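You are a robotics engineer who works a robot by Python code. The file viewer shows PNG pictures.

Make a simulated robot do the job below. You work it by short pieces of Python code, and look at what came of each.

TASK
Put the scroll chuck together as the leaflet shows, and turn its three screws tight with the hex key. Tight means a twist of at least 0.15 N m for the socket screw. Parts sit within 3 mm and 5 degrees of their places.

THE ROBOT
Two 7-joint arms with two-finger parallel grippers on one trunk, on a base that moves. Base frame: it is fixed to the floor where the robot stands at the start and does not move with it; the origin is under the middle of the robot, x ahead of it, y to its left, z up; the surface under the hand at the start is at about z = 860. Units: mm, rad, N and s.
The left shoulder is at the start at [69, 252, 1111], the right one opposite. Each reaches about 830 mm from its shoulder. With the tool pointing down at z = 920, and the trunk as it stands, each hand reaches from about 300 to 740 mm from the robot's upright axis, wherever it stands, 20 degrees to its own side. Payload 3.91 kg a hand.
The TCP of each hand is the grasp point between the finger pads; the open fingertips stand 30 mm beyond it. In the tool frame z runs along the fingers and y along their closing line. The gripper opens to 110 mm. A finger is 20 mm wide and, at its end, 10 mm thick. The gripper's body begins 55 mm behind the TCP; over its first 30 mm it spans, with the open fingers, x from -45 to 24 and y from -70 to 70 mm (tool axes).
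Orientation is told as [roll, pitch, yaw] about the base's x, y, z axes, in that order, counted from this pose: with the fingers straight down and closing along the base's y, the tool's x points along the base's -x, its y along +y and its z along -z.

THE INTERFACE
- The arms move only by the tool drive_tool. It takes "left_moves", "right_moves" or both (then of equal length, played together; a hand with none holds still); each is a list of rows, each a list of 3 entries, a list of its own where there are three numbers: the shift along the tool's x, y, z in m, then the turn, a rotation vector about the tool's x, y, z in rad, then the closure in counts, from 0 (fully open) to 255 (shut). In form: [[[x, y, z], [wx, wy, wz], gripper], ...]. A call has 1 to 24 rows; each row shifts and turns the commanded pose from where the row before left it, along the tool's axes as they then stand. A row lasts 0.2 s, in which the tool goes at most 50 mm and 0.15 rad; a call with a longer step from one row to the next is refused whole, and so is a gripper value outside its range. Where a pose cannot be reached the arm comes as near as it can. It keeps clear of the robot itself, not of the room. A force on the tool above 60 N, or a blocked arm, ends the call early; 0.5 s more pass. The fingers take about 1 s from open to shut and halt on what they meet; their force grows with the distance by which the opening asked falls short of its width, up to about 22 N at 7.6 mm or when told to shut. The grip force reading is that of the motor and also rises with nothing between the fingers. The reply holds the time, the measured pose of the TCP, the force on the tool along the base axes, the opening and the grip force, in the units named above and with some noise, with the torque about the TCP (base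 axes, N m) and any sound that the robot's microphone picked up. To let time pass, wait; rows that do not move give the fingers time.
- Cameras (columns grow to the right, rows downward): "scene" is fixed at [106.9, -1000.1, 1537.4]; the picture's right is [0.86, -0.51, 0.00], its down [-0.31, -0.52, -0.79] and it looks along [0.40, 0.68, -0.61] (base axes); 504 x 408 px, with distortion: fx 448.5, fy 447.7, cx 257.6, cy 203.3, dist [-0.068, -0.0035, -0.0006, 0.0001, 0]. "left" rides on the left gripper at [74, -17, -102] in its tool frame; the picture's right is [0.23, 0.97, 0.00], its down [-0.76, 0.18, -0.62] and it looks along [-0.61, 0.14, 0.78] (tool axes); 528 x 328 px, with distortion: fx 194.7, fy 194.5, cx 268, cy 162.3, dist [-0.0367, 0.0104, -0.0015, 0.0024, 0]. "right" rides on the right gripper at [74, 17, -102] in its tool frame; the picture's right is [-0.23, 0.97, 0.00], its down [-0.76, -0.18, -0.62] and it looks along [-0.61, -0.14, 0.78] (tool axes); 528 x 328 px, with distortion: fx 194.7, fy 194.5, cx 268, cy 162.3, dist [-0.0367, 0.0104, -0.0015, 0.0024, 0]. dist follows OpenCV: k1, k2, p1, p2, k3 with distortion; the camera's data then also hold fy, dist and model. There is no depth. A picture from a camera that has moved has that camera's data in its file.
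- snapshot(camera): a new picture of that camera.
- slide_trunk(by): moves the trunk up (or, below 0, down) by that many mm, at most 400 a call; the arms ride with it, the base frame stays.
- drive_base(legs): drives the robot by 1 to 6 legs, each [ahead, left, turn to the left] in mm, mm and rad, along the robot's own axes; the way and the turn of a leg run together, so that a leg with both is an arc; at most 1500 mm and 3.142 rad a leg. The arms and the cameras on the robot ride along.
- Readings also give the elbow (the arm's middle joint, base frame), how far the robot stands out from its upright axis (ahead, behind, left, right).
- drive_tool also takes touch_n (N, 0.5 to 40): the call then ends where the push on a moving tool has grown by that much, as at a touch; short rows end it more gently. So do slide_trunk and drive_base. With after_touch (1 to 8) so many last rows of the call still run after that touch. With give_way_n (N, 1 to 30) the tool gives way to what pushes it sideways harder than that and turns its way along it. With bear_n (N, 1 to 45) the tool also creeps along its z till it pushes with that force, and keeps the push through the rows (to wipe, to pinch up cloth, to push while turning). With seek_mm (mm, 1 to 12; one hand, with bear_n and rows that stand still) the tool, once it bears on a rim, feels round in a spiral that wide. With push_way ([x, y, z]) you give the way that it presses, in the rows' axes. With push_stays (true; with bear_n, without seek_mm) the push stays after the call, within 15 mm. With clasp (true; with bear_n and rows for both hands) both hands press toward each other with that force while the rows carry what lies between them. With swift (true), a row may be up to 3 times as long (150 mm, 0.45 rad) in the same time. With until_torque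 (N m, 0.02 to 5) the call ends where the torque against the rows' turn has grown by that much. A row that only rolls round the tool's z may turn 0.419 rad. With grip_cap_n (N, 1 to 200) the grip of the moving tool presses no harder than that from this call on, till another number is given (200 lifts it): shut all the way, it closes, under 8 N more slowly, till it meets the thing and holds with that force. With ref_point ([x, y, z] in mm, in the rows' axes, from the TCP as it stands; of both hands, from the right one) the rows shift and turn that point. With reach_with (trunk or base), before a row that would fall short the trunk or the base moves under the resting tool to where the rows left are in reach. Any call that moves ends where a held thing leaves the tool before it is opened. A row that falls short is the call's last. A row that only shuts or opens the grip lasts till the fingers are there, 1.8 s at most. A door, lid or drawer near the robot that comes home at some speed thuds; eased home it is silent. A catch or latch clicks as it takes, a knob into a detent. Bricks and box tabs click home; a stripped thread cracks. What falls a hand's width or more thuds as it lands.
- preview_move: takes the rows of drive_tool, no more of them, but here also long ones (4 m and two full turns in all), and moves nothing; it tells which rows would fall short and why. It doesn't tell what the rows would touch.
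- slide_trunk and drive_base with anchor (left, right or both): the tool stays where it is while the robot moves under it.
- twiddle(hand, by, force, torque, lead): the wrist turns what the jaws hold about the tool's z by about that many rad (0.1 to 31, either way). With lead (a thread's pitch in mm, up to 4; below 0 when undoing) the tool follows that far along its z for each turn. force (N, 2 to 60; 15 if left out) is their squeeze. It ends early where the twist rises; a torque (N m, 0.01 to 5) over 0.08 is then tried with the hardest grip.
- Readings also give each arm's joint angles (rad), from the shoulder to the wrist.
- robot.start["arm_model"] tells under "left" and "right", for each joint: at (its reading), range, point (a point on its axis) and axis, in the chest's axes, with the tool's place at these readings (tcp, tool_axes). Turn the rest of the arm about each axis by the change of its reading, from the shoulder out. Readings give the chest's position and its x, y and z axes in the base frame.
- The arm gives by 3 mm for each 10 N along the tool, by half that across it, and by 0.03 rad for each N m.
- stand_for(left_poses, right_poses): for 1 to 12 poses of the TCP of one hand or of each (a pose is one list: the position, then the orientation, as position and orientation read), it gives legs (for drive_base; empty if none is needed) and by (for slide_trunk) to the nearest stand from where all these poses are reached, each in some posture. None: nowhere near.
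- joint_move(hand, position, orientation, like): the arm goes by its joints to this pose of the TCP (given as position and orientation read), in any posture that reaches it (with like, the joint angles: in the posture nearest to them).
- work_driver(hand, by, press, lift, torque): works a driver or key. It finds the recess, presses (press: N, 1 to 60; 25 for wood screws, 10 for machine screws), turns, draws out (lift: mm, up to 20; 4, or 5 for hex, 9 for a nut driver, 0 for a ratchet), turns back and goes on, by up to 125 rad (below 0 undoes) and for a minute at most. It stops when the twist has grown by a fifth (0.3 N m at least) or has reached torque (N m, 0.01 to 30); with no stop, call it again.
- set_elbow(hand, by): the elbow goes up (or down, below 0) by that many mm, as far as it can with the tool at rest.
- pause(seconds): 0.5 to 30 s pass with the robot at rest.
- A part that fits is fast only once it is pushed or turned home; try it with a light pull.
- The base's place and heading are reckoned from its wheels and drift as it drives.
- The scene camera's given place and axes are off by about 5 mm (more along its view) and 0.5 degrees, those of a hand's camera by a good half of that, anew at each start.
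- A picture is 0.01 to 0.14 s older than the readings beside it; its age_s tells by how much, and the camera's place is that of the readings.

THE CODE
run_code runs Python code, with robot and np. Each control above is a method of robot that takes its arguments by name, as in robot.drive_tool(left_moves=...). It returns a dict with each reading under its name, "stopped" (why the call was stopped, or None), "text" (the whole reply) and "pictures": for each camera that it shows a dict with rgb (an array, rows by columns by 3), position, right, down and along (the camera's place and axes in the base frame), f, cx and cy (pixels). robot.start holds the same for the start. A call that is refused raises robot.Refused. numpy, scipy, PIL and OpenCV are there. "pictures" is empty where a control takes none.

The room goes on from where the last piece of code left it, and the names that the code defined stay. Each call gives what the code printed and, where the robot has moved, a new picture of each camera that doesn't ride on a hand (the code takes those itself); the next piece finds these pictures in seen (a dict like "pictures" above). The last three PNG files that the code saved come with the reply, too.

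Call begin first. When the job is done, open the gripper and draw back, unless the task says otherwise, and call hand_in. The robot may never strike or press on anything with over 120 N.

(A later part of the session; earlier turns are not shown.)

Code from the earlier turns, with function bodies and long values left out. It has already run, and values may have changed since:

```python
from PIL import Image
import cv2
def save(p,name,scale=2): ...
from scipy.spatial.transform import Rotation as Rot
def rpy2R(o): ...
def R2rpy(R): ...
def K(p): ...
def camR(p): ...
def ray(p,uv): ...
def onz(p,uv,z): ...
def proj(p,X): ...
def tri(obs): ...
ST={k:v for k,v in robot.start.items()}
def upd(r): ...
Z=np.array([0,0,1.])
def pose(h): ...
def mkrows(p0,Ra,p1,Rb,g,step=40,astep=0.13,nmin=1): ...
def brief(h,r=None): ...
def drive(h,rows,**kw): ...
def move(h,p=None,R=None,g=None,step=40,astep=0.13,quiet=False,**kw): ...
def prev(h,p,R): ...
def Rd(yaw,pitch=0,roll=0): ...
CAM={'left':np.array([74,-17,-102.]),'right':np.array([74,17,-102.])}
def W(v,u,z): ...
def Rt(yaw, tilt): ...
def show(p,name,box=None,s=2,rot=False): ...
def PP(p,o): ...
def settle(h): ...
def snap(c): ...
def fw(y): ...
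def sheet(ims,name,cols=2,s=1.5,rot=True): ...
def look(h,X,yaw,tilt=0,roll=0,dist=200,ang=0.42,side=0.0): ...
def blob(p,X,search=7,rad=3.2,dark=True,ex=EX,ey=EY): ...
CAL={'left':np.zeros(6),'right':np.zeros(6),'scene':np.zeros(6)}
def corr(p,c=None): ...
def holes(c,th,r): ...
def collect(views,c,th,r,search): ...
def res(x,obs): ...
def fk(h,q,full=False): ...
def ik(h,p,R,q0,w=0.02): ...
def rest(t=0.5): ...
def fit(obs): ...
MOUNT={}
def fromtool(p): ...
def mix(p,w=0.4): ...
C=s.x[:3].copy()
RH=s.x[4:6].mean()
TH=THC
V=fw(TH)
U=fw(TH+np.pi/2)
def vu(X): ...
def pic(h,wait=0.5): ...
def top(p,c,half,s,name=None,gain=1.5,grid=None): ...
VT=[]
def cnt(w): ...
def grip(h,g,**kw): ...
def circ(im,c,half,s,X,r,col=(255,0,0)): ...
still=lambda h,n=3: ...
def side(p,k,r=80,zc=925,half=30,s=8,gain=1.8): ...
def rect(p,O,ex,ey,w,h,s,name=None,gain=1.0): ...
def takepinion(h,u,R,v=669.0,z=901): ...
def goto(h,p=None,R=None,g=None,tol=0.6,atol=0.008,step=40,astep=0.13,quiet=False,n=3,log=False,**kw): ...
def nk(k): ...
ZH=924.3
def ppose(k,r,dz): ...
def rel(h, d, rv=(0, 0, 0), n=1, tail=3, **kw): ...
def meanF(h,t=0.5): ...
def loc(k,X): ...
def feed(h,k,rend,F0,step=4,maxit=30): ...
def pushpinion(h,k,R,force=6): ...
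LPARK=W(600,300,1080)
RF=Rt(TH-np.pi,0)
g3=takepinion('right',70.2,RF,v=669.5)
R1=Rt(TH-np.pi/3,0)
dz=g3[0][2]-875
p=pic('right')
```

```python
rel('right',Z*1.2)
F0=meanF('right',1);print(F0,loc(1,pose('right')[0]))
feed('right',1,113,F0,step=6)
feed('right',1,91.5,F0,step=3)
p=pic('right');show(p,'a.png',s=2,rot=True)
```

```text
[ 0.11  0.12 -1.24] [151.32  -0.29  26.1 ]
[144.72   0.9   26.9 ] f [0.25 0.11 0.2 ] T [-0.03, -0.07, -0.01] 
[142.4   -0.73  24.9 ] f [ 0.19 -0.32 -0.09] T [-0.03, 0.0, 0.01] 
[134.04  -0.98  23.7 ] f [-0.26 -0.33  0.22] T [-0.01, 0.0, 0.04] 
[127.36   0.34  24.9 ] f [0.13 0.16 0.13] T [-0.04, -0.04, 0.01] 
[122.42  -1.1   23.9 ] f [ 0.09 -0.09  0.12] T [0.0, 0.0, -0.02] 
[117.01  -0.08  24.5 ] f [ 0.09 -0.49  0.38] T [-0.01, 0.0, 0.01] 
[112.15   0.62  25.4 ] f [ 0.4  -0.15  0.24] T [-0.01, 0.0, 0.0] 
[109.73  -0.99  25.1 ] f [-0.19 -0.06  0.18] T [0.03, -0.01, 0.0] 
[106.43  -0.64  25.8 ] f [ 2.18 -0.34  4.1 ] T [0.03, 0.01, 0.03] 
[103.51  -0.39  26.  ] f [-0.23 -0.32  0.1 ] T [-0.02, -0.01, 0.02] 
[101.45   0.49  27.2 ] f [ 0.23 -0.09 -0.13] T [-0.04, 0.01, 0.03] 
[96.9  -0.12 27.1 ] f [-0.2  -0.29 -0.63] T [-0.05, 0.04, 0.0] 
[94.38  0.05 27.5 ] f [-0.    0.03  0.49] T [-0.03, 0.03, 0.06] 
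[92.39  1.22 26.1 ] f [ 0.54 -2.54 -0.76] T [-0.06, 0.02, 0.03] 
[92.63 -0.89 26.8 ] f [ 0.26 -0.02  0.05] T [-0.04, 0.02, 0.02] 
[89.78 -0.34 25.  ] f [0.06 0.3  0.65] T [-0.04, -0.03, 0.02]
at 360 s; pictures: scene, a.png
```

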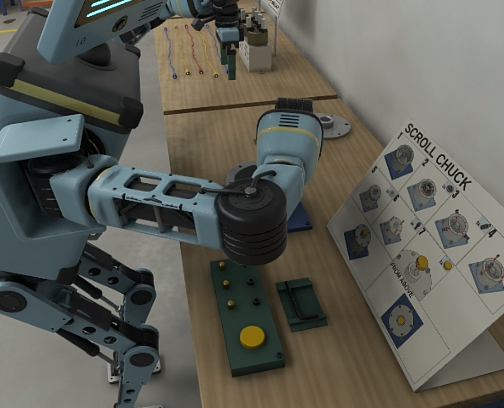

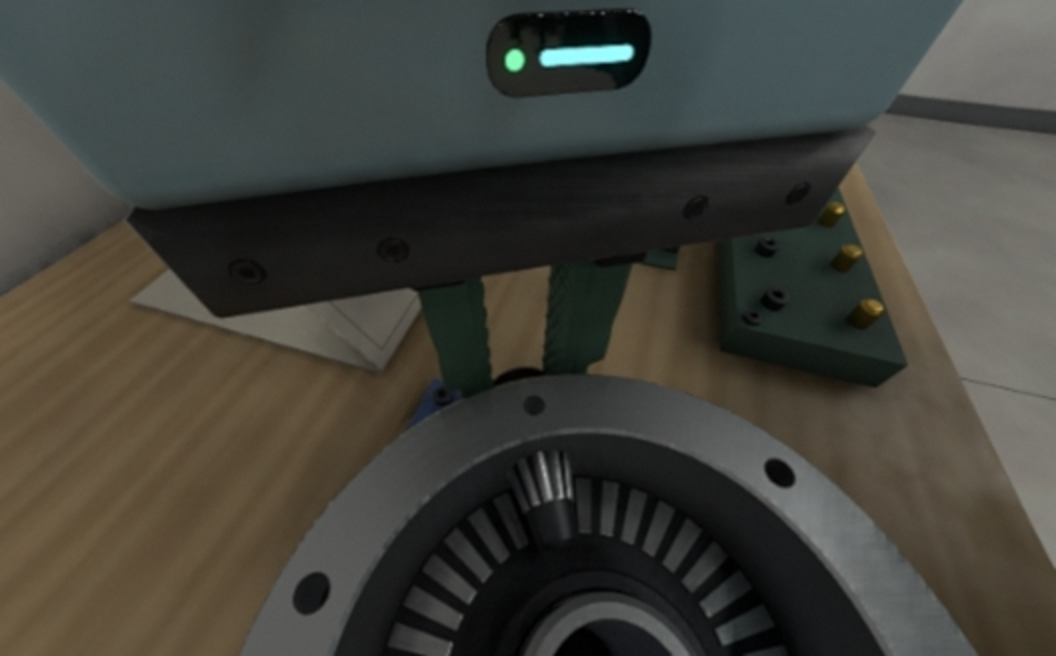

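```python
pushpinion('right',1,R1)
rel('right',nk(1)*15,n=2,tail=0)
move('right',ppose(1,112,110),R1,g=0)
tp,R=look('right',C,TH,tilt=-0.35,dist=215,side=-0.08)
move('right',tp,R)
p=pic('right');show(p,'a.png',s=2,rot=True)
c=np.r_[C[:2],ZH];im=top(p,c,100,5,grid=10,gain=2).copy()
for r_ in (27,88): circ(im,c,100,5,C,r_)
Image.fromarray(im).save('b.png')
```

```text
right pos [559.2, -369.0, 949.3] rpy [-0.003, 0.003, -1.35] F [-0.1, -0.1, 0.4] T [-0.03, 0.02, 0.0] w 32.0 gf 0.0 stop: None
right pos [566.3, -396.2, 945.4] rpy [0.002, -0.001, -1.35] F [-0.4, -0.1, 0.0] T [0.0, 0.02, 0.0] w 0.0 gf 16.9 stop: None
right pos [566.3, -396.1, 945.5] rpy [0.002, -0.001, -1.35] F [-0.2, 0.5, 0.5] T [0.0, 0.01, 0.01] w 0.0 gf 17.3 stop: None
right pos [560.9, -374.3, 944.8] rpy [0.002, -0.002, -1.34] F [1.2, -1.5, 0.3] T [-0.03, -0.02, -0.01] w 0.0 gf 17.1 stop: stopped in row 13 (right hand): the force on the tool changed by as much as was asked; the commanded pose now lies on the row's line, as far along as the tool got
pushed to [95.32  0.14 20.5 ] 0.6923076415637842
right pos [565.1, -387.5, 1033.9] rpy [-0.001, -0.008, -1.348] F [1.1, 0.5, -0.1] T [0.02, 0.02, -0.02] w 110.1 gf 0.0 stop: None
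right pos [559.2, -288.5, 1039.5] rpy [0.002, 0.353, -0.297] F [-0.5, 0.2, -0.1] T [0.0, -0.02, -0.03] w 110.1 gf 0.0 stop: None
at 373 s; pictures: scene, a.png, b.png
```

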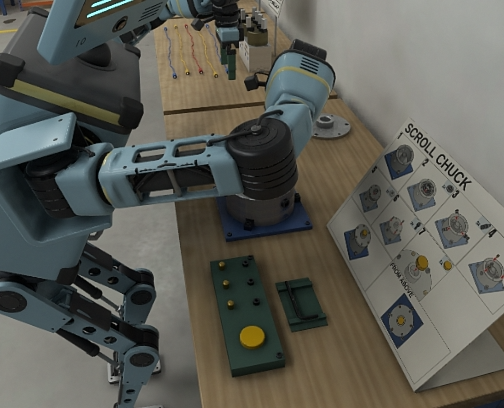

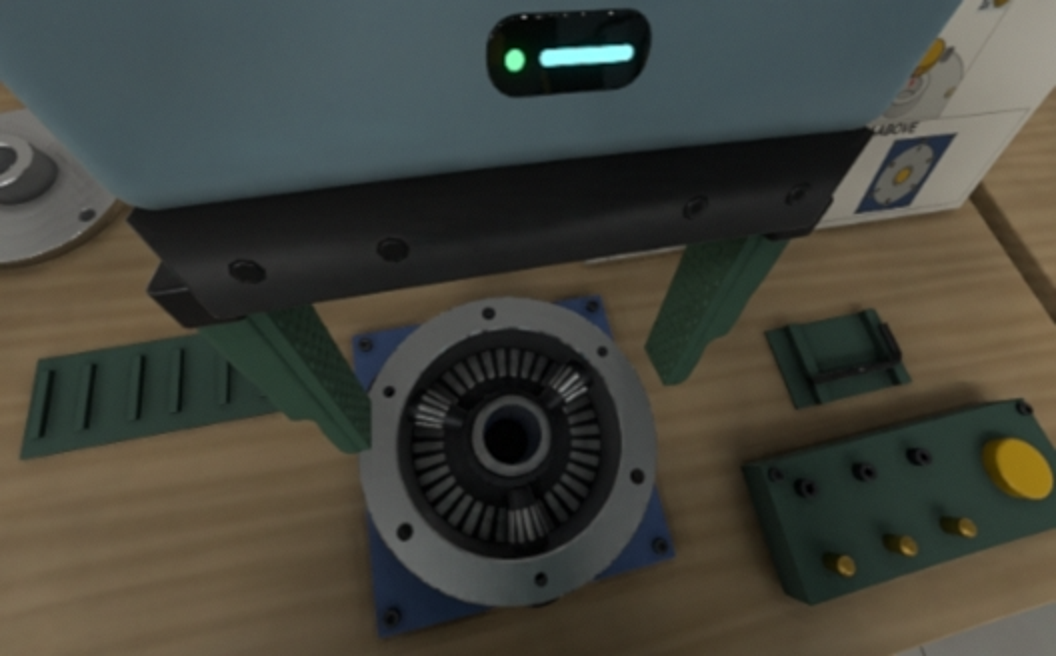

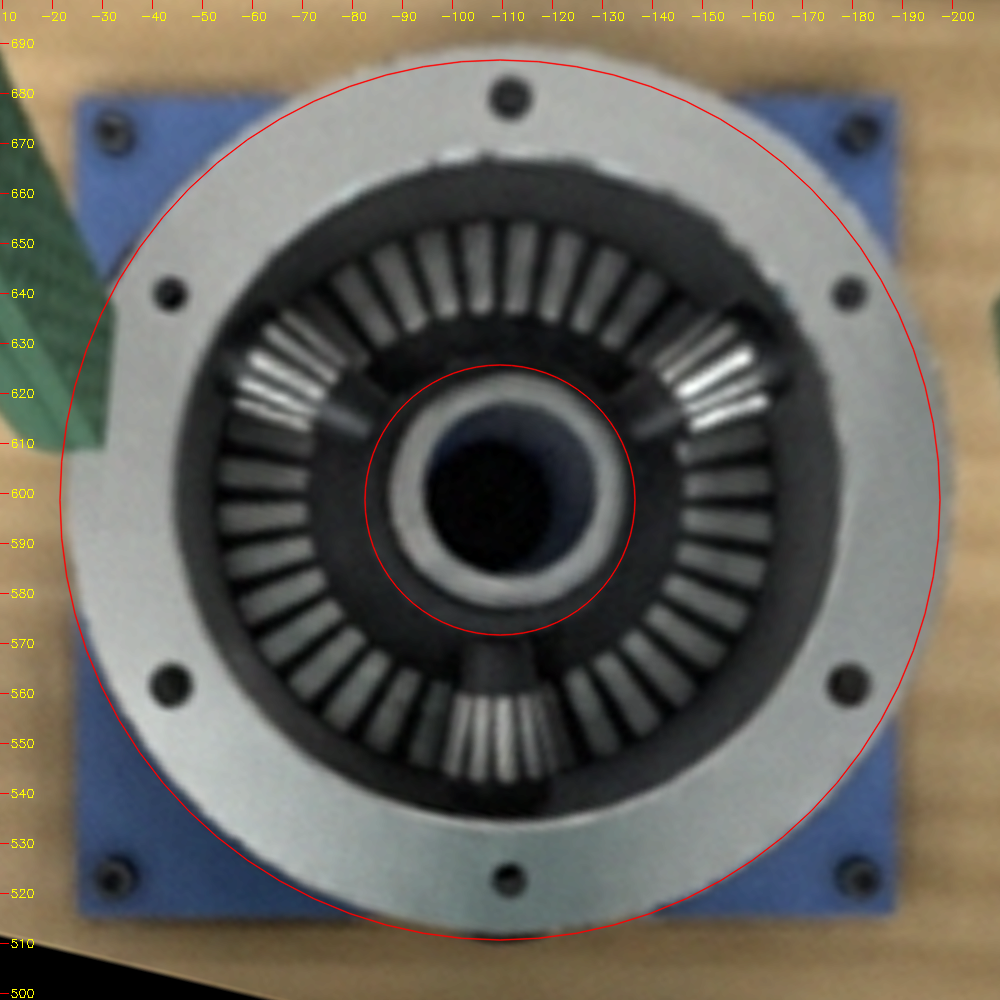

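```python
move('right',W(520,-330,1040),Rt(TH,0))
VT2=[]
for X,a in [(W(470,-325,895),dict(yaw=TH,dist=170,ang=0.5)),(W(480,-325,895),dict(yaw=TH-1.3,dist=170,ang=0.5)),(W(480,-325,895),dict(yaw=TH-2.5,dist=170,ang=0.5)),(W(480,-335,895),dict(yaw=TH-np.pi,tilt=0.25,dist=180,ang=0.55))]:
    tp,R=look('right',X,side=-0.08,**a); tp[2]=max(tp[2],952); print(vu(tp))
    r=prev('right',tp,R)
    if 'every row' not in r['text']: continue
    move('right',tp,R); VT2.append(pic('right'))
sheet([p['rgb'] for p in VT2],'a.png',rot=True)
sheet([top(p,W(480,-325,900),75,5,grid=10,gain=2) for p in VT2],'b.png',rot=False,s=1)
```

```text
right pos [397.8, -465.7, 1041.5] rpy [0.002, 0.001, -0.299] F [0.1, -0.2, 0.4] T [0.0, 0.01, 0.02] w 110.1 gf 0.0 stop: None
[ 462.76 -328.41  952.  ]
right hand would fall short: row 2 (row 2: joint 4 at its end (1 is at the shoulder); short by 17.0 mm and 0.0 rad; the last pose is in reach with the trunk moved by 50.0 mm; with reach_with the robot looks for a place from which the rows are in reach)
[ 474.77 -318.94  952.  ]
every row is in reach
right pos [361.1, -446.8, 952.5] rpy [-0.002, -0.001, -1.6] F [-0.4, -0.2, 0.0] T [-0.01, 0.02, -0.03] w 110.1 gf 0.0 stop: None
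[ 483.76 -317.93  952.  ]
every row is in reach
right pos [366.9, -448.6, 951.1] rpy [-0.003, -0.001, -2.808] F [-0.7, 0.0, -0.2] T [0.02, 0.03, 0.02] w 110.1 gf 0.0 stop: None
[ 511.78 -332.38  952.  ]
every row is in reach
right pos [391.1, -468.6, 952.3] rpy [0.011, -0.244, 2.838] F [0.0, 0.5, 0.2] T [0.01, -0.05, 0.0] w 110.1 gf 0.0 stop: None
at 383 s; pictures: scene, a.png, b.png
```

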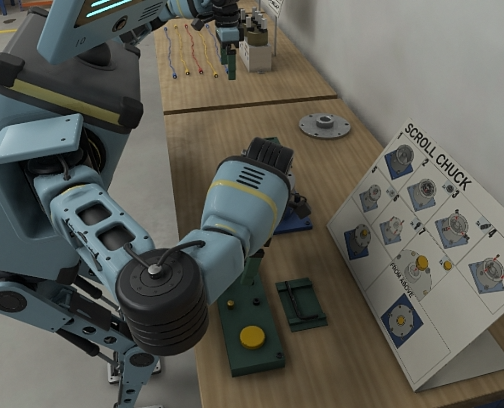

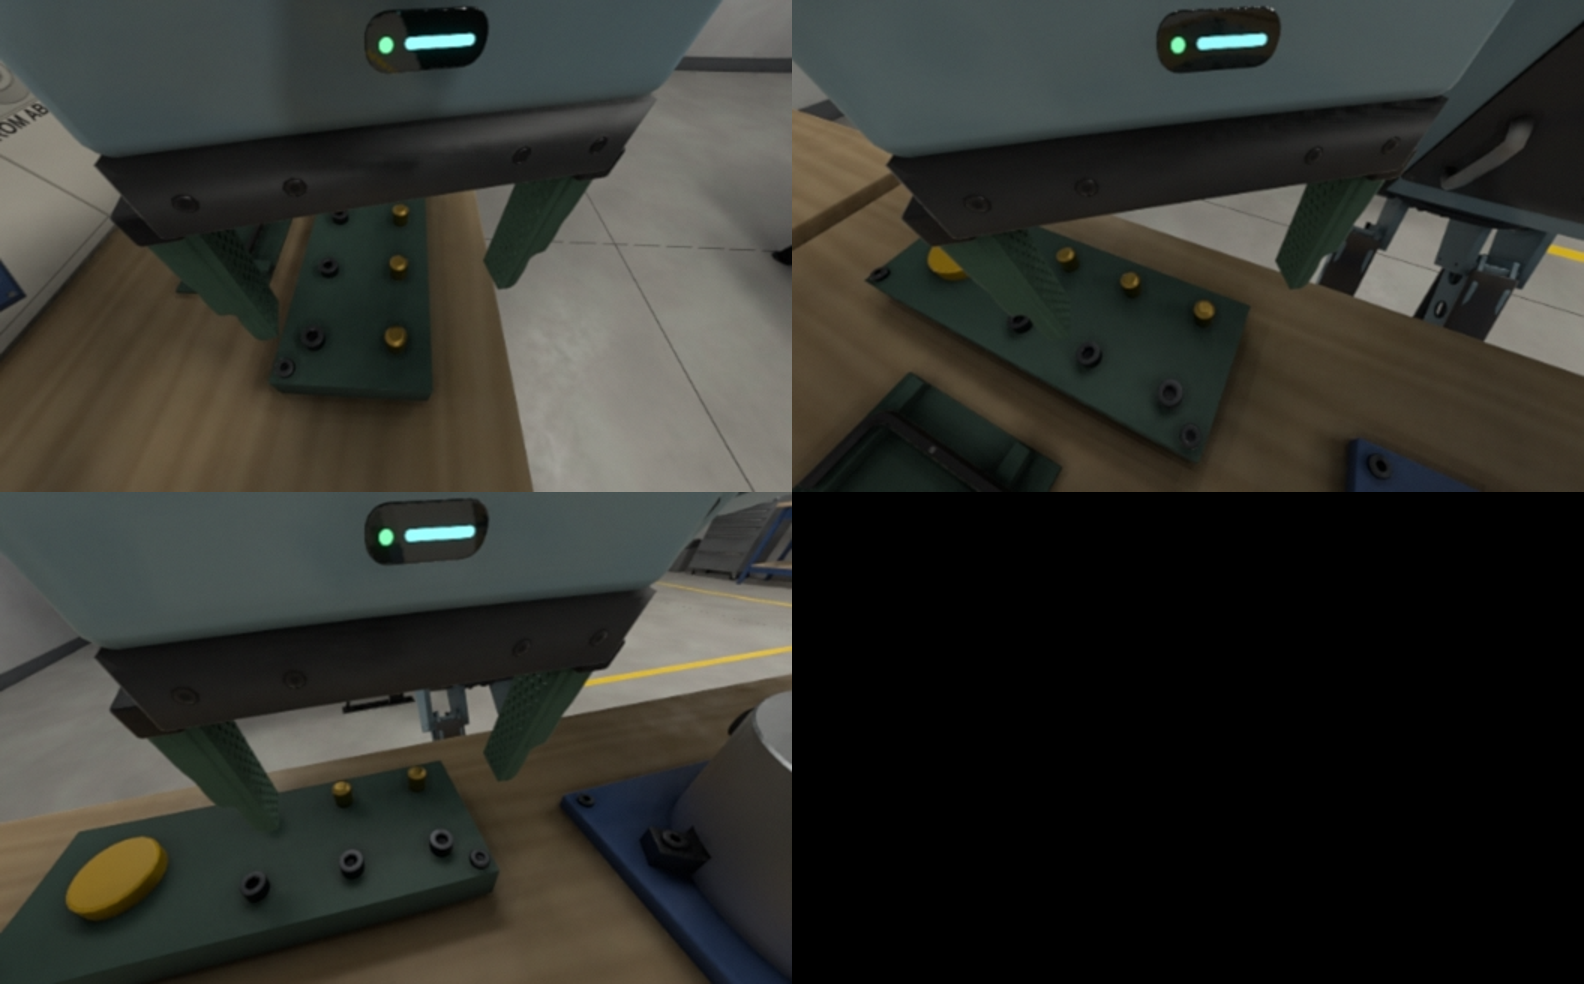

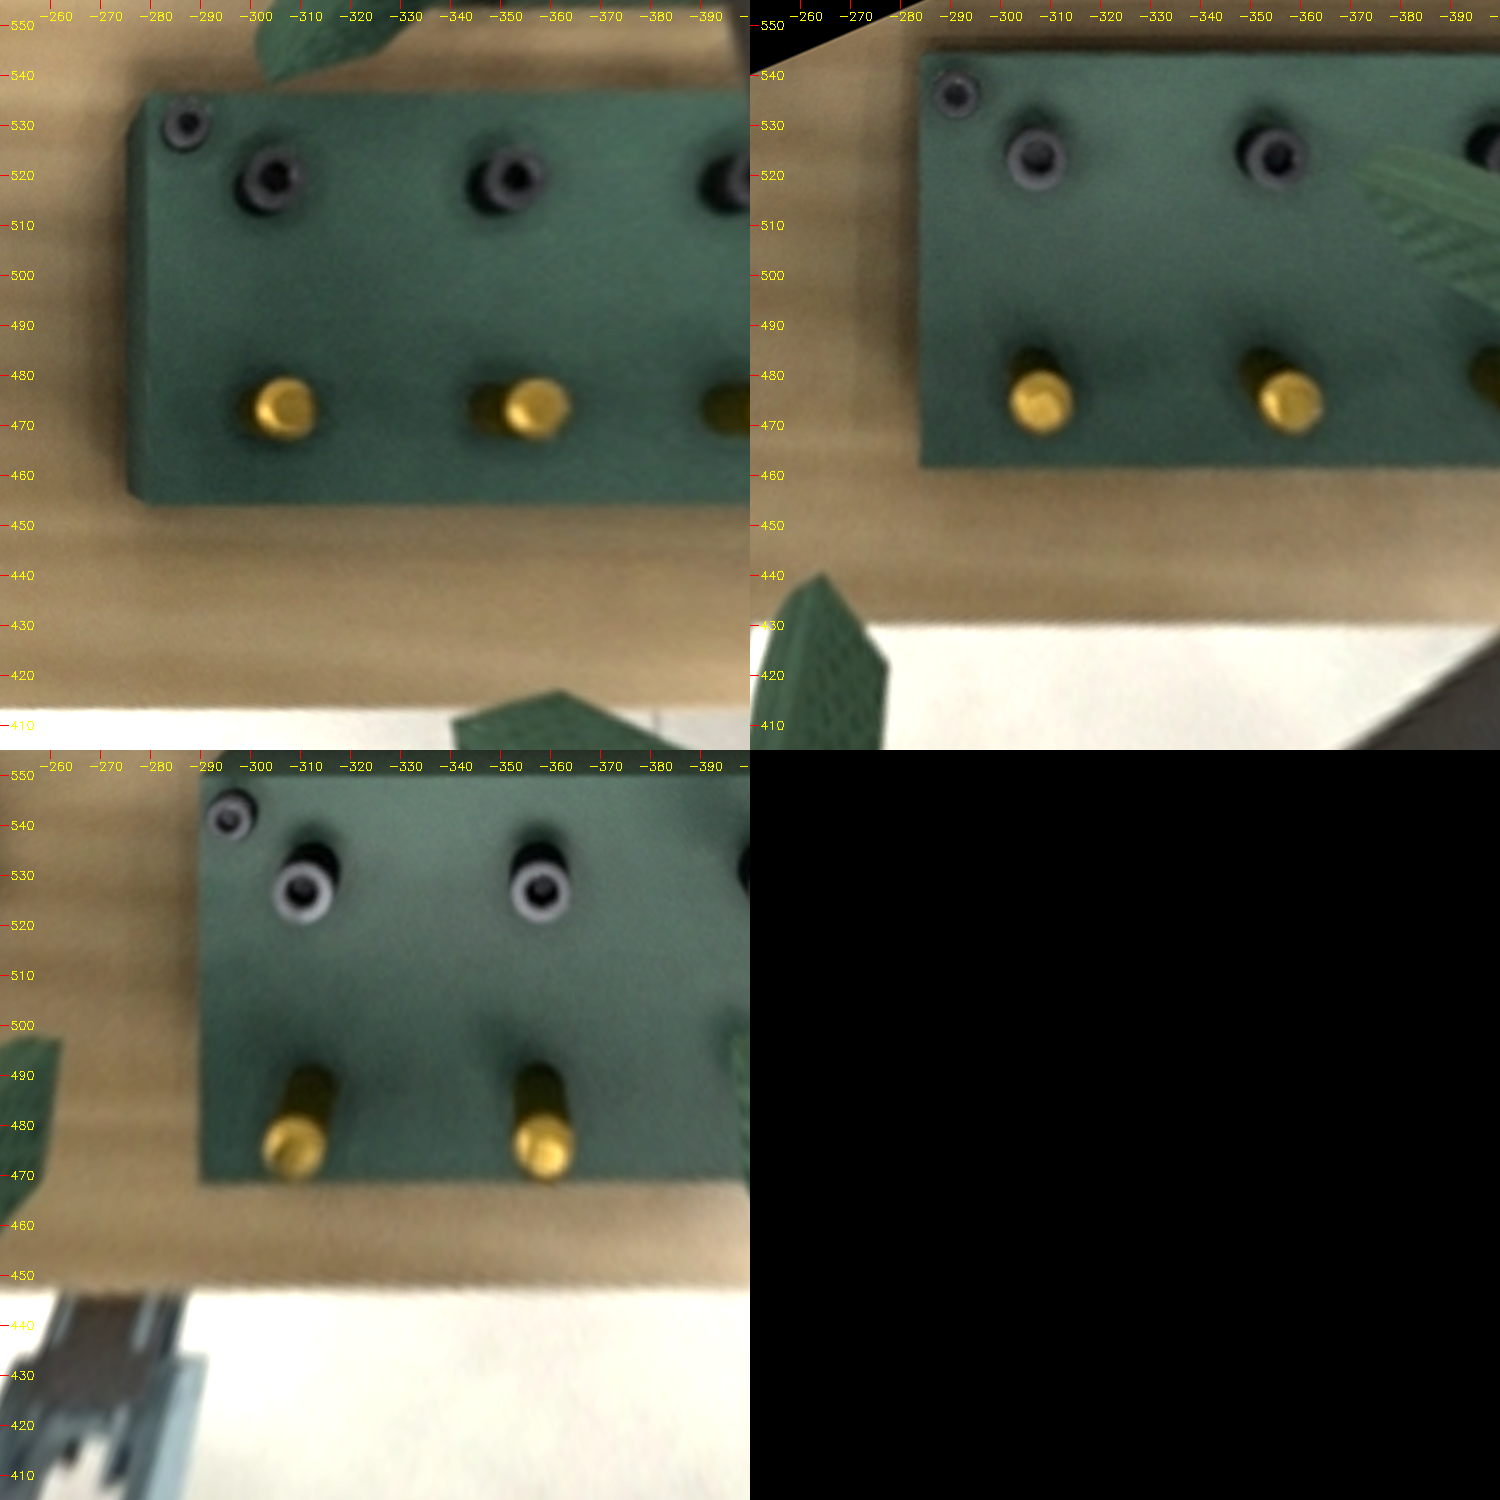

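```python
def toppx(p,c,half,s,xy):
    X=np.array(c)+V*(half-xy[1]/s)+U*(half-xy[0]/s); return (p,proj(p,X)[0])
c=W(480,-325,900);offs=[(0,0),(750,0),(0,750)]
pts={'pin1':[(286,408),(1042,402),(295,1147)],'pin2':[(538,408),(1292,402),(544,1146)],'s1':[(275,177),(1037,160),(303,892)],'s2':[(517,178),(1277,159),(541,891)],'corner':[(147,504),(920,467),(200,1183)]}
for n,l in pts.items():
    X,e=tri([toppx(p,c,75,5,np.array(xy)-o) for p,xy,o in zip(VT2,l,offs)]);print(n,vu(X),e)
sheet([top(p,W(490,-400,897),130,3,grid=20,gain=2) for p in VT],'b.png',rot=False,s=1)
```

```text
pin1 [ 473.38 -308.41  897.64] [array([-0. ,  0.3]), array([-0.3, -0.1]), array([ 0. , -0.1])]
pin2 [ 473.49 -359.17  897.8 ] [array([ 0.1, -0. ]), array([-0.2, -0.1]), array([0.2, 0.1])]
s1 [ 521.72 -308.27  892.1 ] [array([-0.3,  0.2]), array([ 0.1, -0.3]), array([-0.2,  0.1])]
s2 [ 521.76 -358.87  891.98] [array([ 0. , -0.1]), array([ 0.1, -0. ]), array([0.1, 0.1])]
corner [ 452.2  -283.24  884.21] [array([-0. ,  0.3]), array([-0.2,  0.1]), array([-0.1, -0.2])]
at 383 s; pictures: b.png
```

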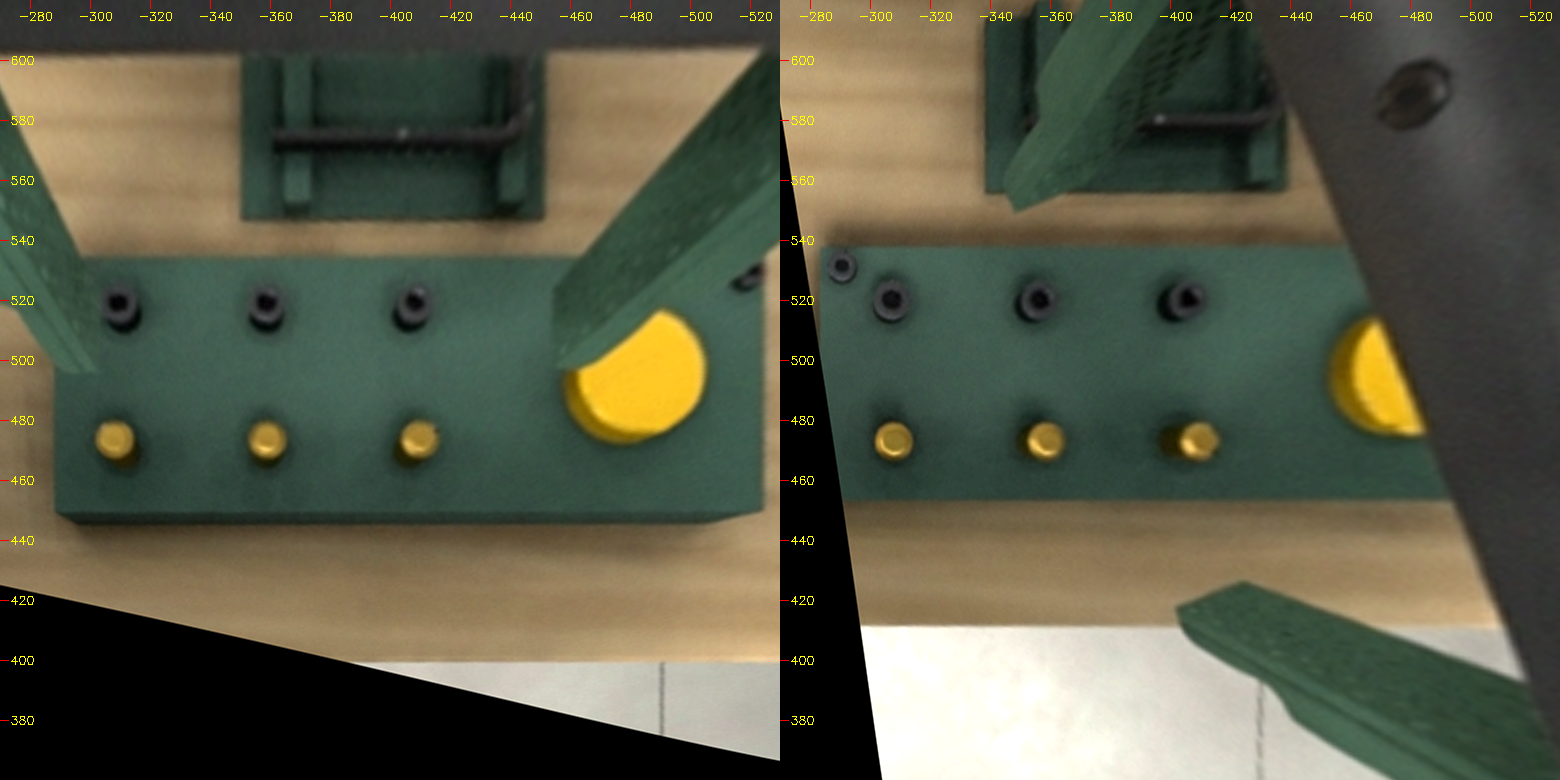

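```python
PINS=[W(473.4,-308.4,898.3),W(473.5,-359.1,898.3),W(473.5,-409.8,898.3)]
SCR=[W(521.7,-308.3,892),W(521.7,-358.9,892),W(521.7,-409.5,892)]
move('right',W(500,-350,1000),Rt(TH-1.5,0),g=cnt(26))
r=upd(robot.slide_trunk(by=70)); brief('right');brief('left');print(ST['chest position'],ST['robot x, y, heading'],ST['right_joint angles'],ST['trunk travel left (down, up)'])
for yaw in (TH,TH-np.pi/2):
    prev('right',PINS[0]+Z*18,Rt(yaw,0)); prev('right',PINS[0]+Z*110,Rt(yaw,0))
    prev('right',ppose(0,71,90),Rt(yaw,0))
```

```text
right pos [374.1, -481.3, 1000.5] rpy [-0.001, 0.003, -1.792] F [-0.2, -0.5, -0.7] T [-0.01, -0.01, -0.01] w 26.1 gf 0.1 stop: None
right pos [374.9, -481.5, 1069.6] rpy [-0.002, 0.006, -1.796] F [-0.3, -0.1, 0.2] T [0.02, 0.02, 0.01] w 26.1 gf 0.2 stop: None
left pos [661.2, 107.8, 1145.5] rpy [0.001, 0.002, -0.297] F [-0.2, 0.3, -0.1] T [-0.03, 0.0, 0.03] w 109.6 gf 0.0 stop: None
[174.1, -78.7, 1194.7] [145.0, -69.0, -0.3] [1.485, 1.237, -0.789, 2.318, -1.431, 1.92, -0.599] [-448.0, 66.0]
every row is in reach
every row is in reach
every row is in reach
every row is in reach
every row is in reach
every row is in reach
at 387 s; pictures: scene
```

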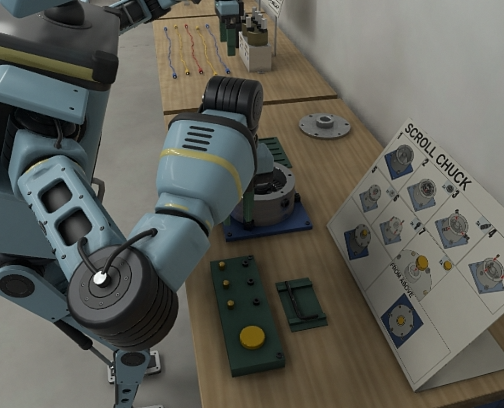

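```python
RT=Rt(TH,0)
move('right',PINS[0]+Z*90,RT)
goto('right',PINS[0]+Z*38,RT,log=True);print(ST['right_joint angles'])
p=pic('right');show(p,'a.png',box=(180,60,360,200),s=6,rot=True)
im=top(p,PINS[0],25,12,grid=5,gain=2).copy();circ(im,PINS[0],25,12,PINS[0],6);Image.fromarray(im).save('b.png')
```

```text
right pos [360.2, -434.3, 988.2] rpy [-0.005, 0.002, -0.297] F [-0.2, 0.3, 0.9] T [-0.01, -0.01, 0.01] w 26.1 gf 0.1 stop: None
  err [-1.22  1.7   0.1 ] [0.003, -0.002, -0.0]
  err [-0.87  0.55  0.6 ] [0.003, -0.002, -0.0]
  err [ 0.38 -0.11  0.9 ] [0.003, -0.002, -0.0]
  err [-0.07 -0.67 -0.7 ] [-0.002, 0.004, -0.0]
right pos [360.9, -435.1, 935.6] rpy [-0.002, -0.004, -0.3] F [-0.3, 0.3, 0.2] T [0.0, -0.02, -0.02] w 26.1 gf 0.0 stop: None
[1.218, 1.203, -1.049, 2.438, -1.848, 1.653, -1.983]
at 395 s; pictures: scene, a.png, b.png
```

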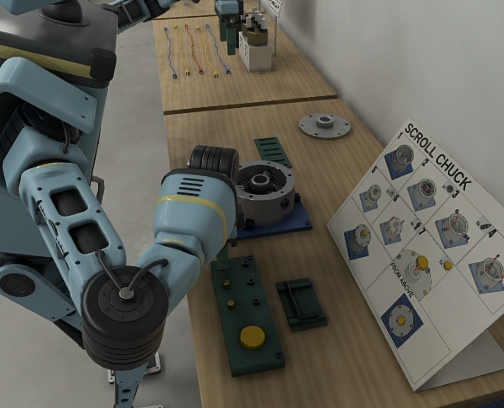

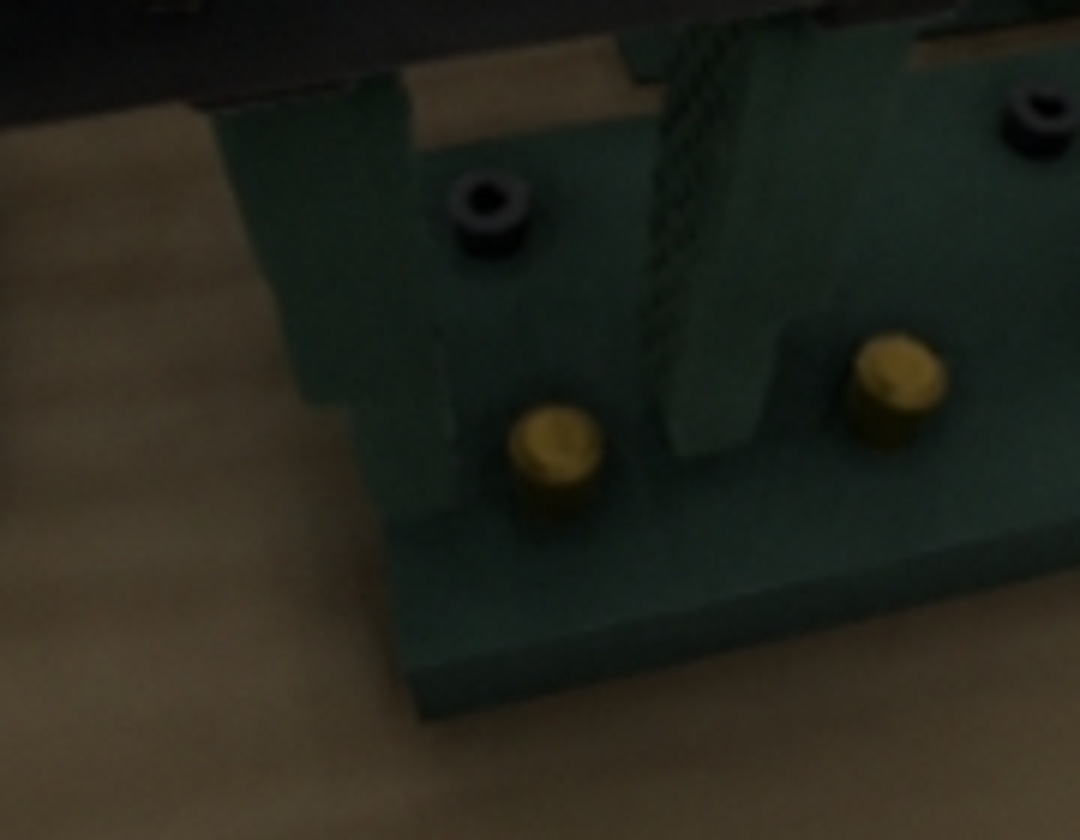

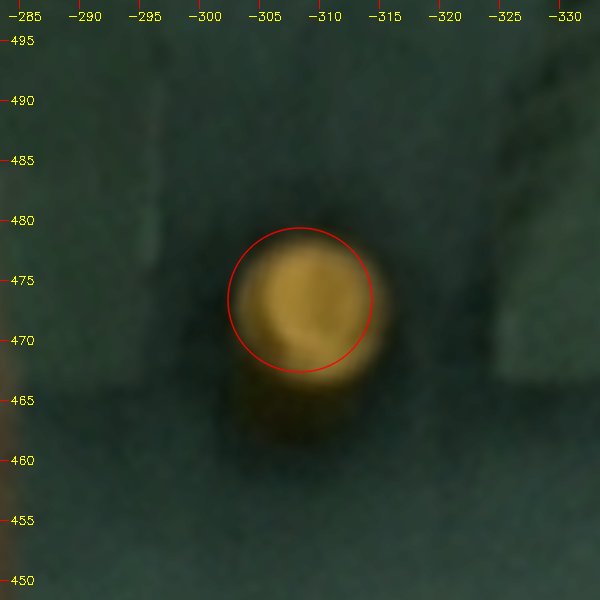

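```python
def relF(h,d,step=3,touch=None,tail=0):
    n=max(1,int(np.ceil(np.linalg.norm(d)/step)))
    kw={} if touch is None else dict(touch_n=touch)
    r=rel(h,d,n=n,tail=tail,**kw); return r
r=relF('right',-Z*18.5-U*0.5,touch=4);brief('right')
grip('right',255); gp=pose('right')[0]; print(vu(gp),meanF('right'))
r=relF('right',Z*35,touch=8);brief('right')
p=pic('right');show(p,'a.png',box=(180,60,360,200),s=6,rot=True)
```

```text
right pos [362.3, -436.0, 917.5] rpy [-0.004, -0.002, -0.3] F [0.7, -0.4, 0.5] T [0.01, 0.0, -0.05] w 26.1 gf 0.1 stop: None
right pos [362.3, -436.0, 917.5] rpy [-0.002, -0.002, -0.3] F [-0.1, 0.3, -0.6] T [0.01, 0.02, 0.02] w 10.6 gf 22.1 stop: None
[ 474.93 -309.51  917.5 ] [0.04 0.36 0.01]
right pos [362.4, -435.6, 952.9] rpy [-0.002, -0.004, -0.302] F [-0.2, 0.2, 0.3] T [0.01, 0.01, 0.02] w 10.6 gf 22.1 stop: None
at 401 s; pictures: scene, a.png
```

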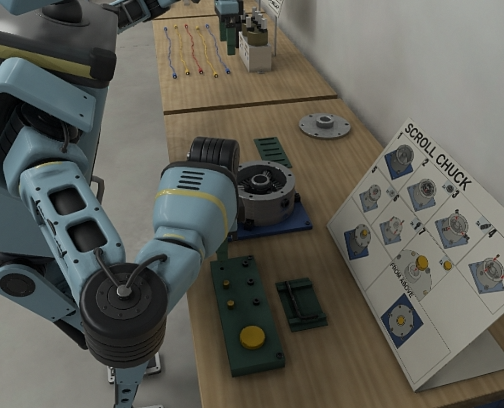

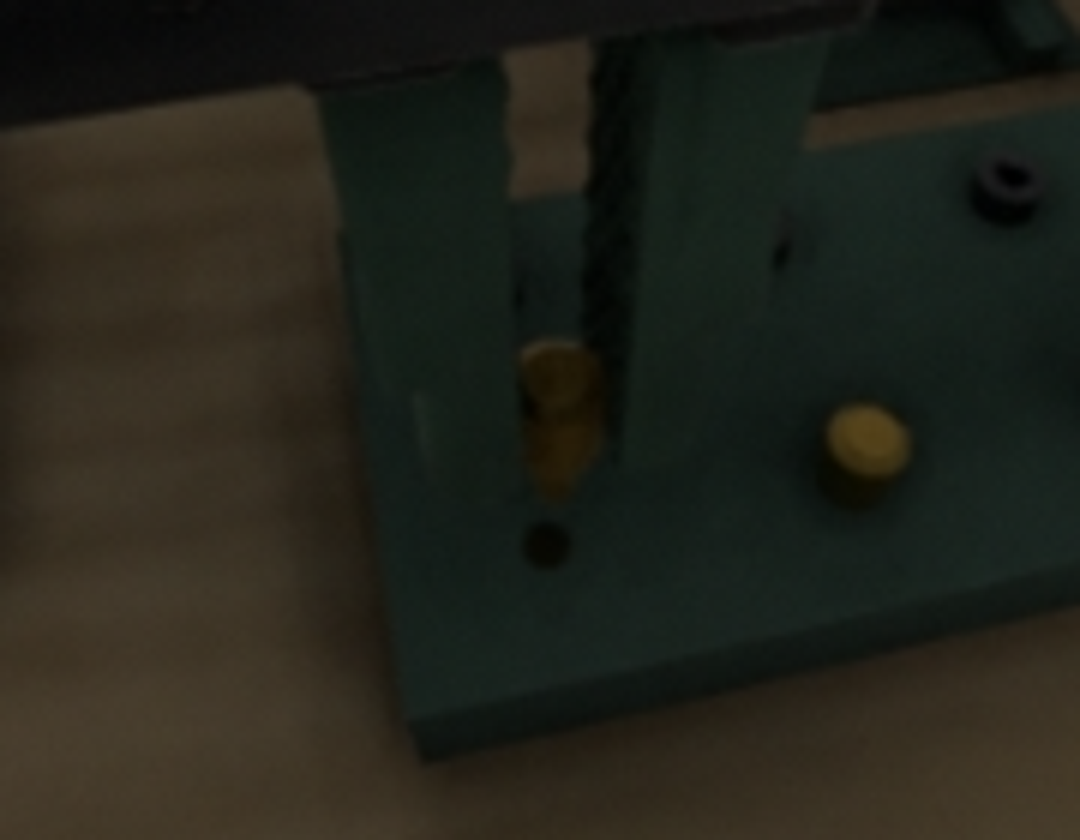

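```python
def toolcam(p):
    h=p['h']; q=dict(p); c=CAL[h]; q.pop('raw',None)
    q['position']=CAM[h]+MOUNT[h]@c[:3]; q['right'],q['down'],q['along']=(MOUNT[h]@Rot.from_rotvec(c[3:]).as_matrix()).T; return q
def PH(k): return C+nk(k)*RH
def SH(k): return C-nk(k)*RH
move('right',W(475,-309,1025),RT)
move('right',PH(0)+Z*75+V*1.5,RT)
goto('right',PH(0)+Z*57+V*1.5,RT,n=1,log=True)
p=pic('right');show(p,'a.png',box=(230,90,310,170),s=12,rot=True)
t=toolcam(p)
im=rect(t,np.array([0,20,10.]),np.array([0,-1.,0]),np.array([0,0,1.]),40,60,12,None,2.5).copy()
for z in range(15,70,5): cv2.line(im,(0,(z-10)*12),(12,(z-10)*12),(255,0,0),1);cv2.putText(im,str(z),(14,(z-10)*12+4),0,0.4,(255,255,0),1)
cv2.line(im,(240,0),(240,720),(255,0,0),1)
Image.fromarray(im).save('b.png')
b=blob(p,PH(0),4,2.8);print(vu(b[0]-PH(0)),b[1])
```

```text
right pos [361.7, -434.6, 1024.7] rpy [-0.004, -0.003, -0.301] F [0.3, 0.1, -0.7] T [0.04, 0.0, 0.04] w 10.6 gf 21.8 stop: None
right pos [476.1, -260.1, 1024.7] rpy [0.007, 0.004, -0.302] F [0.7, -0.1, 0.1] T [-0.01, -0.03, 0.01] w 10.6 gf 22.1 stop: None
  err [ 0.65 -2.98  2.  ] [-0.002, 0.002, -0.0]
  err [-0.35 -2.45 -1.8 ] [-0.002, 0.002, -0.0]
right pos [472.2, -263.1, 1002.8] rpy [-0.002, -0.002, -0.3] F [0.2, -1.0, -0.1] T [-0.02, 0.0, 0.0] w 10.6 gf 21.7 stop: None
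[ 0.91 -0.72  0.  ] 2.7493046267380183
at 406 s; pictures: scene, a.png, b.png
```

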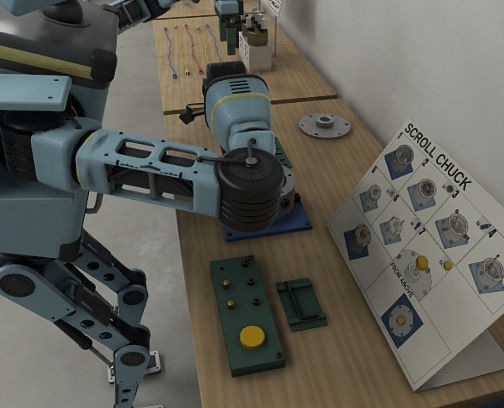

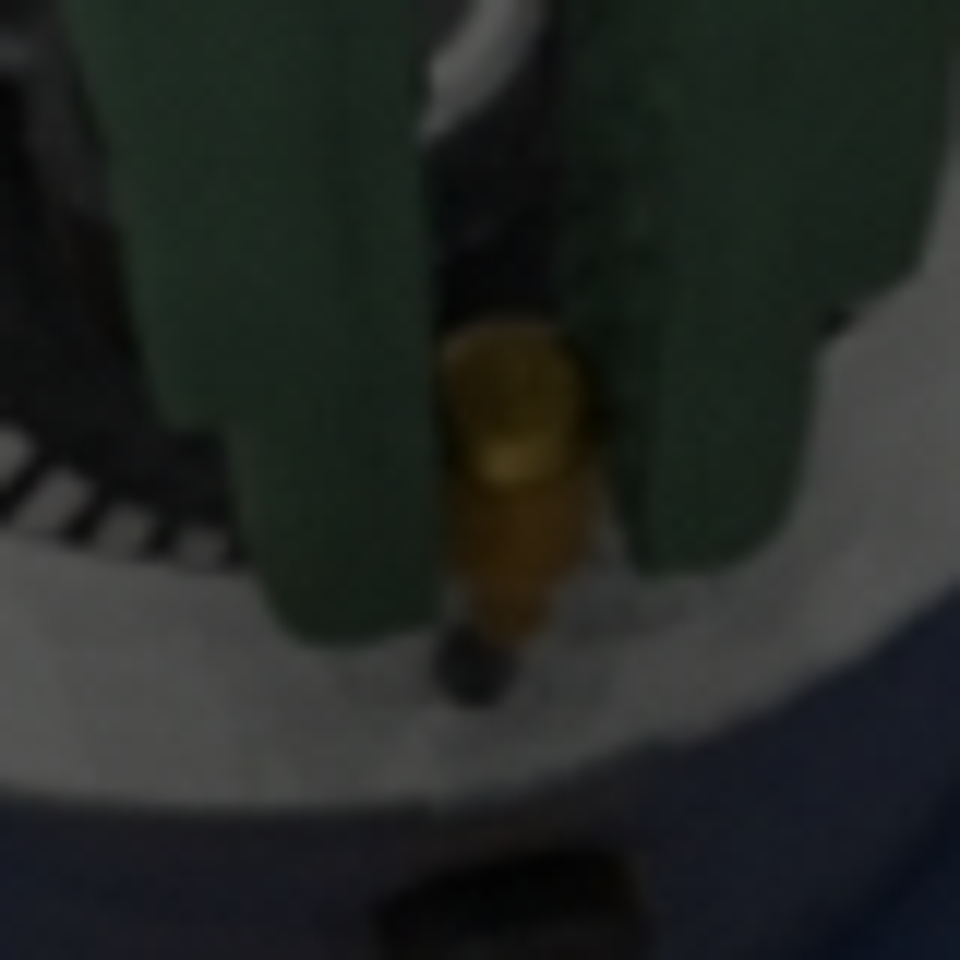

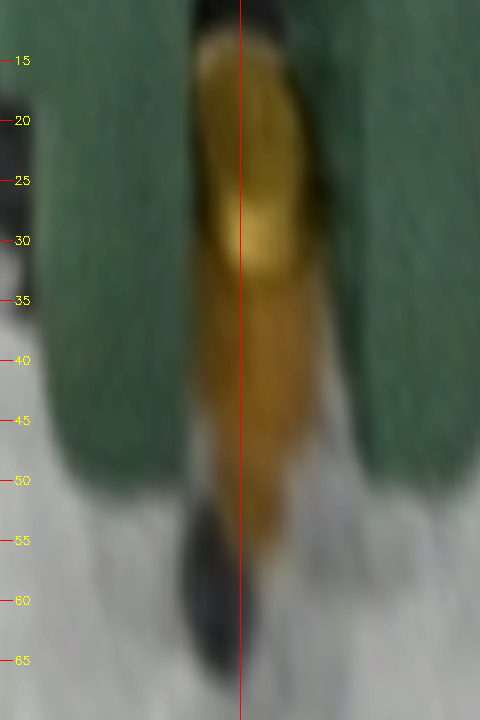

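```python
def holeview(h,name='b.png',gain=2.5):
    p=pic(h); t=toolcam(p)
    im=rect(t,np.array([0,20,10.]),np.array([0,-1.,0]),np.array([0,0,1.]),40,60,12,None,gain).copy()
    for z in range(15,70,5): cv2.line(im,(0,(z-10)*12),(12,(z-10)*12),(255,0,0),1);cv2.putText(im,str(z),(14,(z-10)*12+4),0,0.4,(255,255,0),1)
    cv2.line(im,(240,0),(240,720),(255,0,0),1)
    q=proj(t,[0,0,42.])[0].astype(int)
    b=Image.fromarray(np.clip(p['rgb']*float(gain),0,255).astype('u1')).crop((q[0]-30,q[1]-30,q[0]+30,q[1]+30)).resize((720,720),Image.BICUBIC).rotate(180)
    out=Image.new('RGB',(1200,720));out.paste(Image.fromarray(im),(0,0));out.paste(b,(480,0));out.save(name)
    return p
rel('right',U*2.3-Z*2); print(vu(pose('right')[0]-PH(0)))
holeview('right','a.png')
r=relF('right',-Z*24,step=1.5,touch=3);print(vu(pose('right')[0]-PH(0)),meanF('right'),r['stopped'])
holeview('right','b.png');
```

```text
[ 0.94  0.62 53.6 ]
[ 0.74  0.57 46.9 ] [0.06 0.12 0.3 ] stopped in row 7 (right hand): the force on the tool changed by as much as was asked; the commanded pose now lies on the row's line, as far along as the tool got
at 411 s; pictures: scene, a.png, b.png
```

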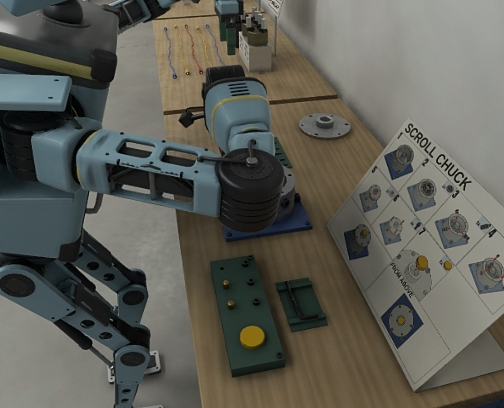

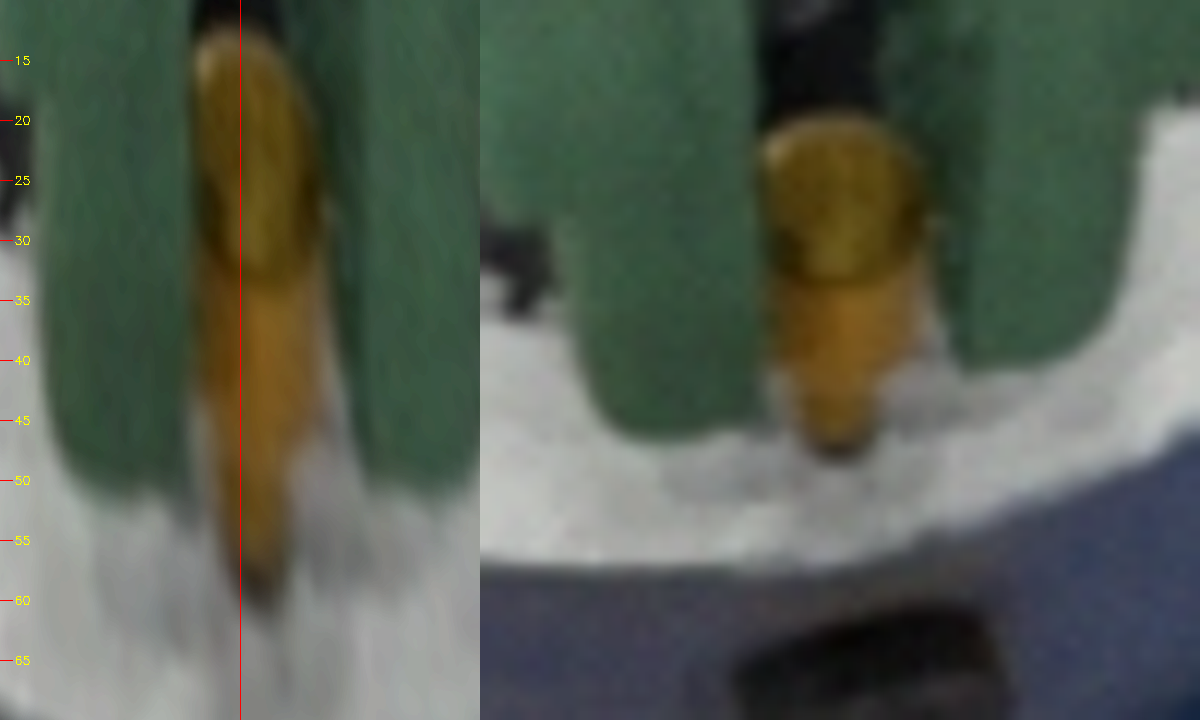

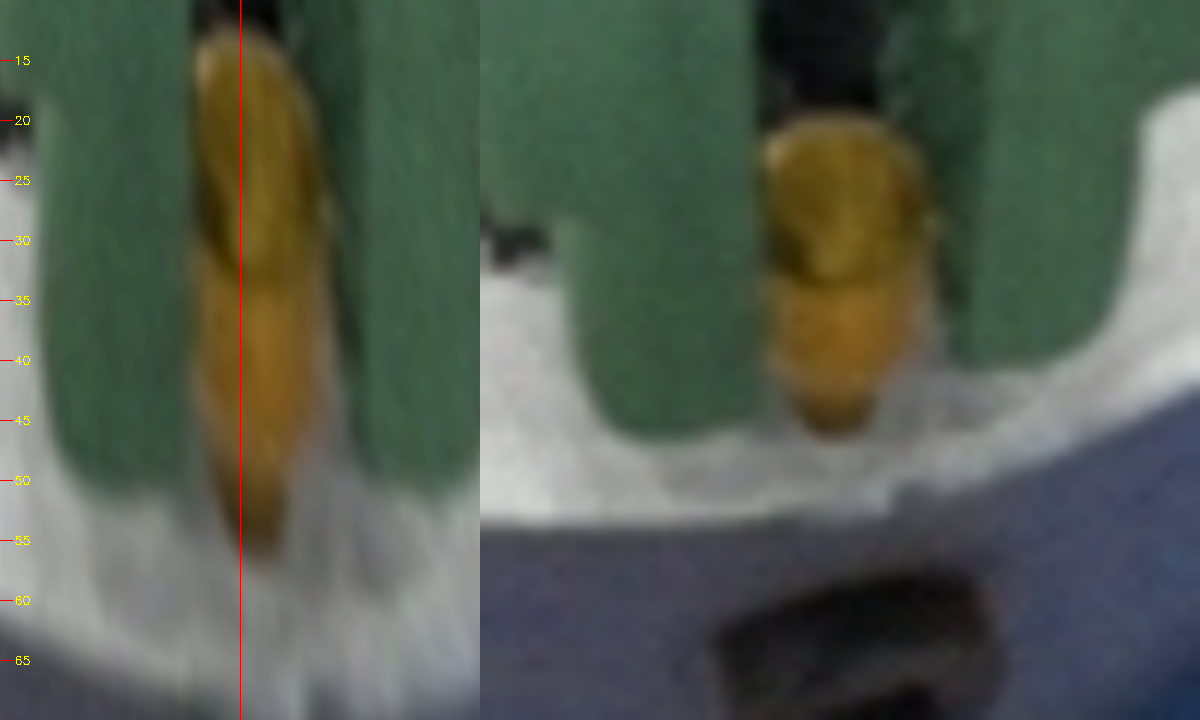

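```python
def seek(h,bear=6,mm=2,n=6):
    r=drive(h,still(h,n),bear_n=bear,seek_mm=mm)
    print({k:r[k] for k in r if 'since' in k or k==h+'_mean force'},r['stopped']); return r
seek('right');print(vu(pose('right')[0]-PH(0)),ST['right_orientation'])
holeview('right','b.png');
```

```text
{'right_mean force': [1.36, -0.89, 3.38], 'the right tool went since the first touch': [0.3, -0.2, -13.0]} stopped in row 6 (right hand): it sank and bears again, or is held from two sides; the commanded pose is now the measured one
[ 2.24  1.13 32.2 ] [-0.002, -0.017, -0.304]
at 416 s; pictures: scene, b.png
```

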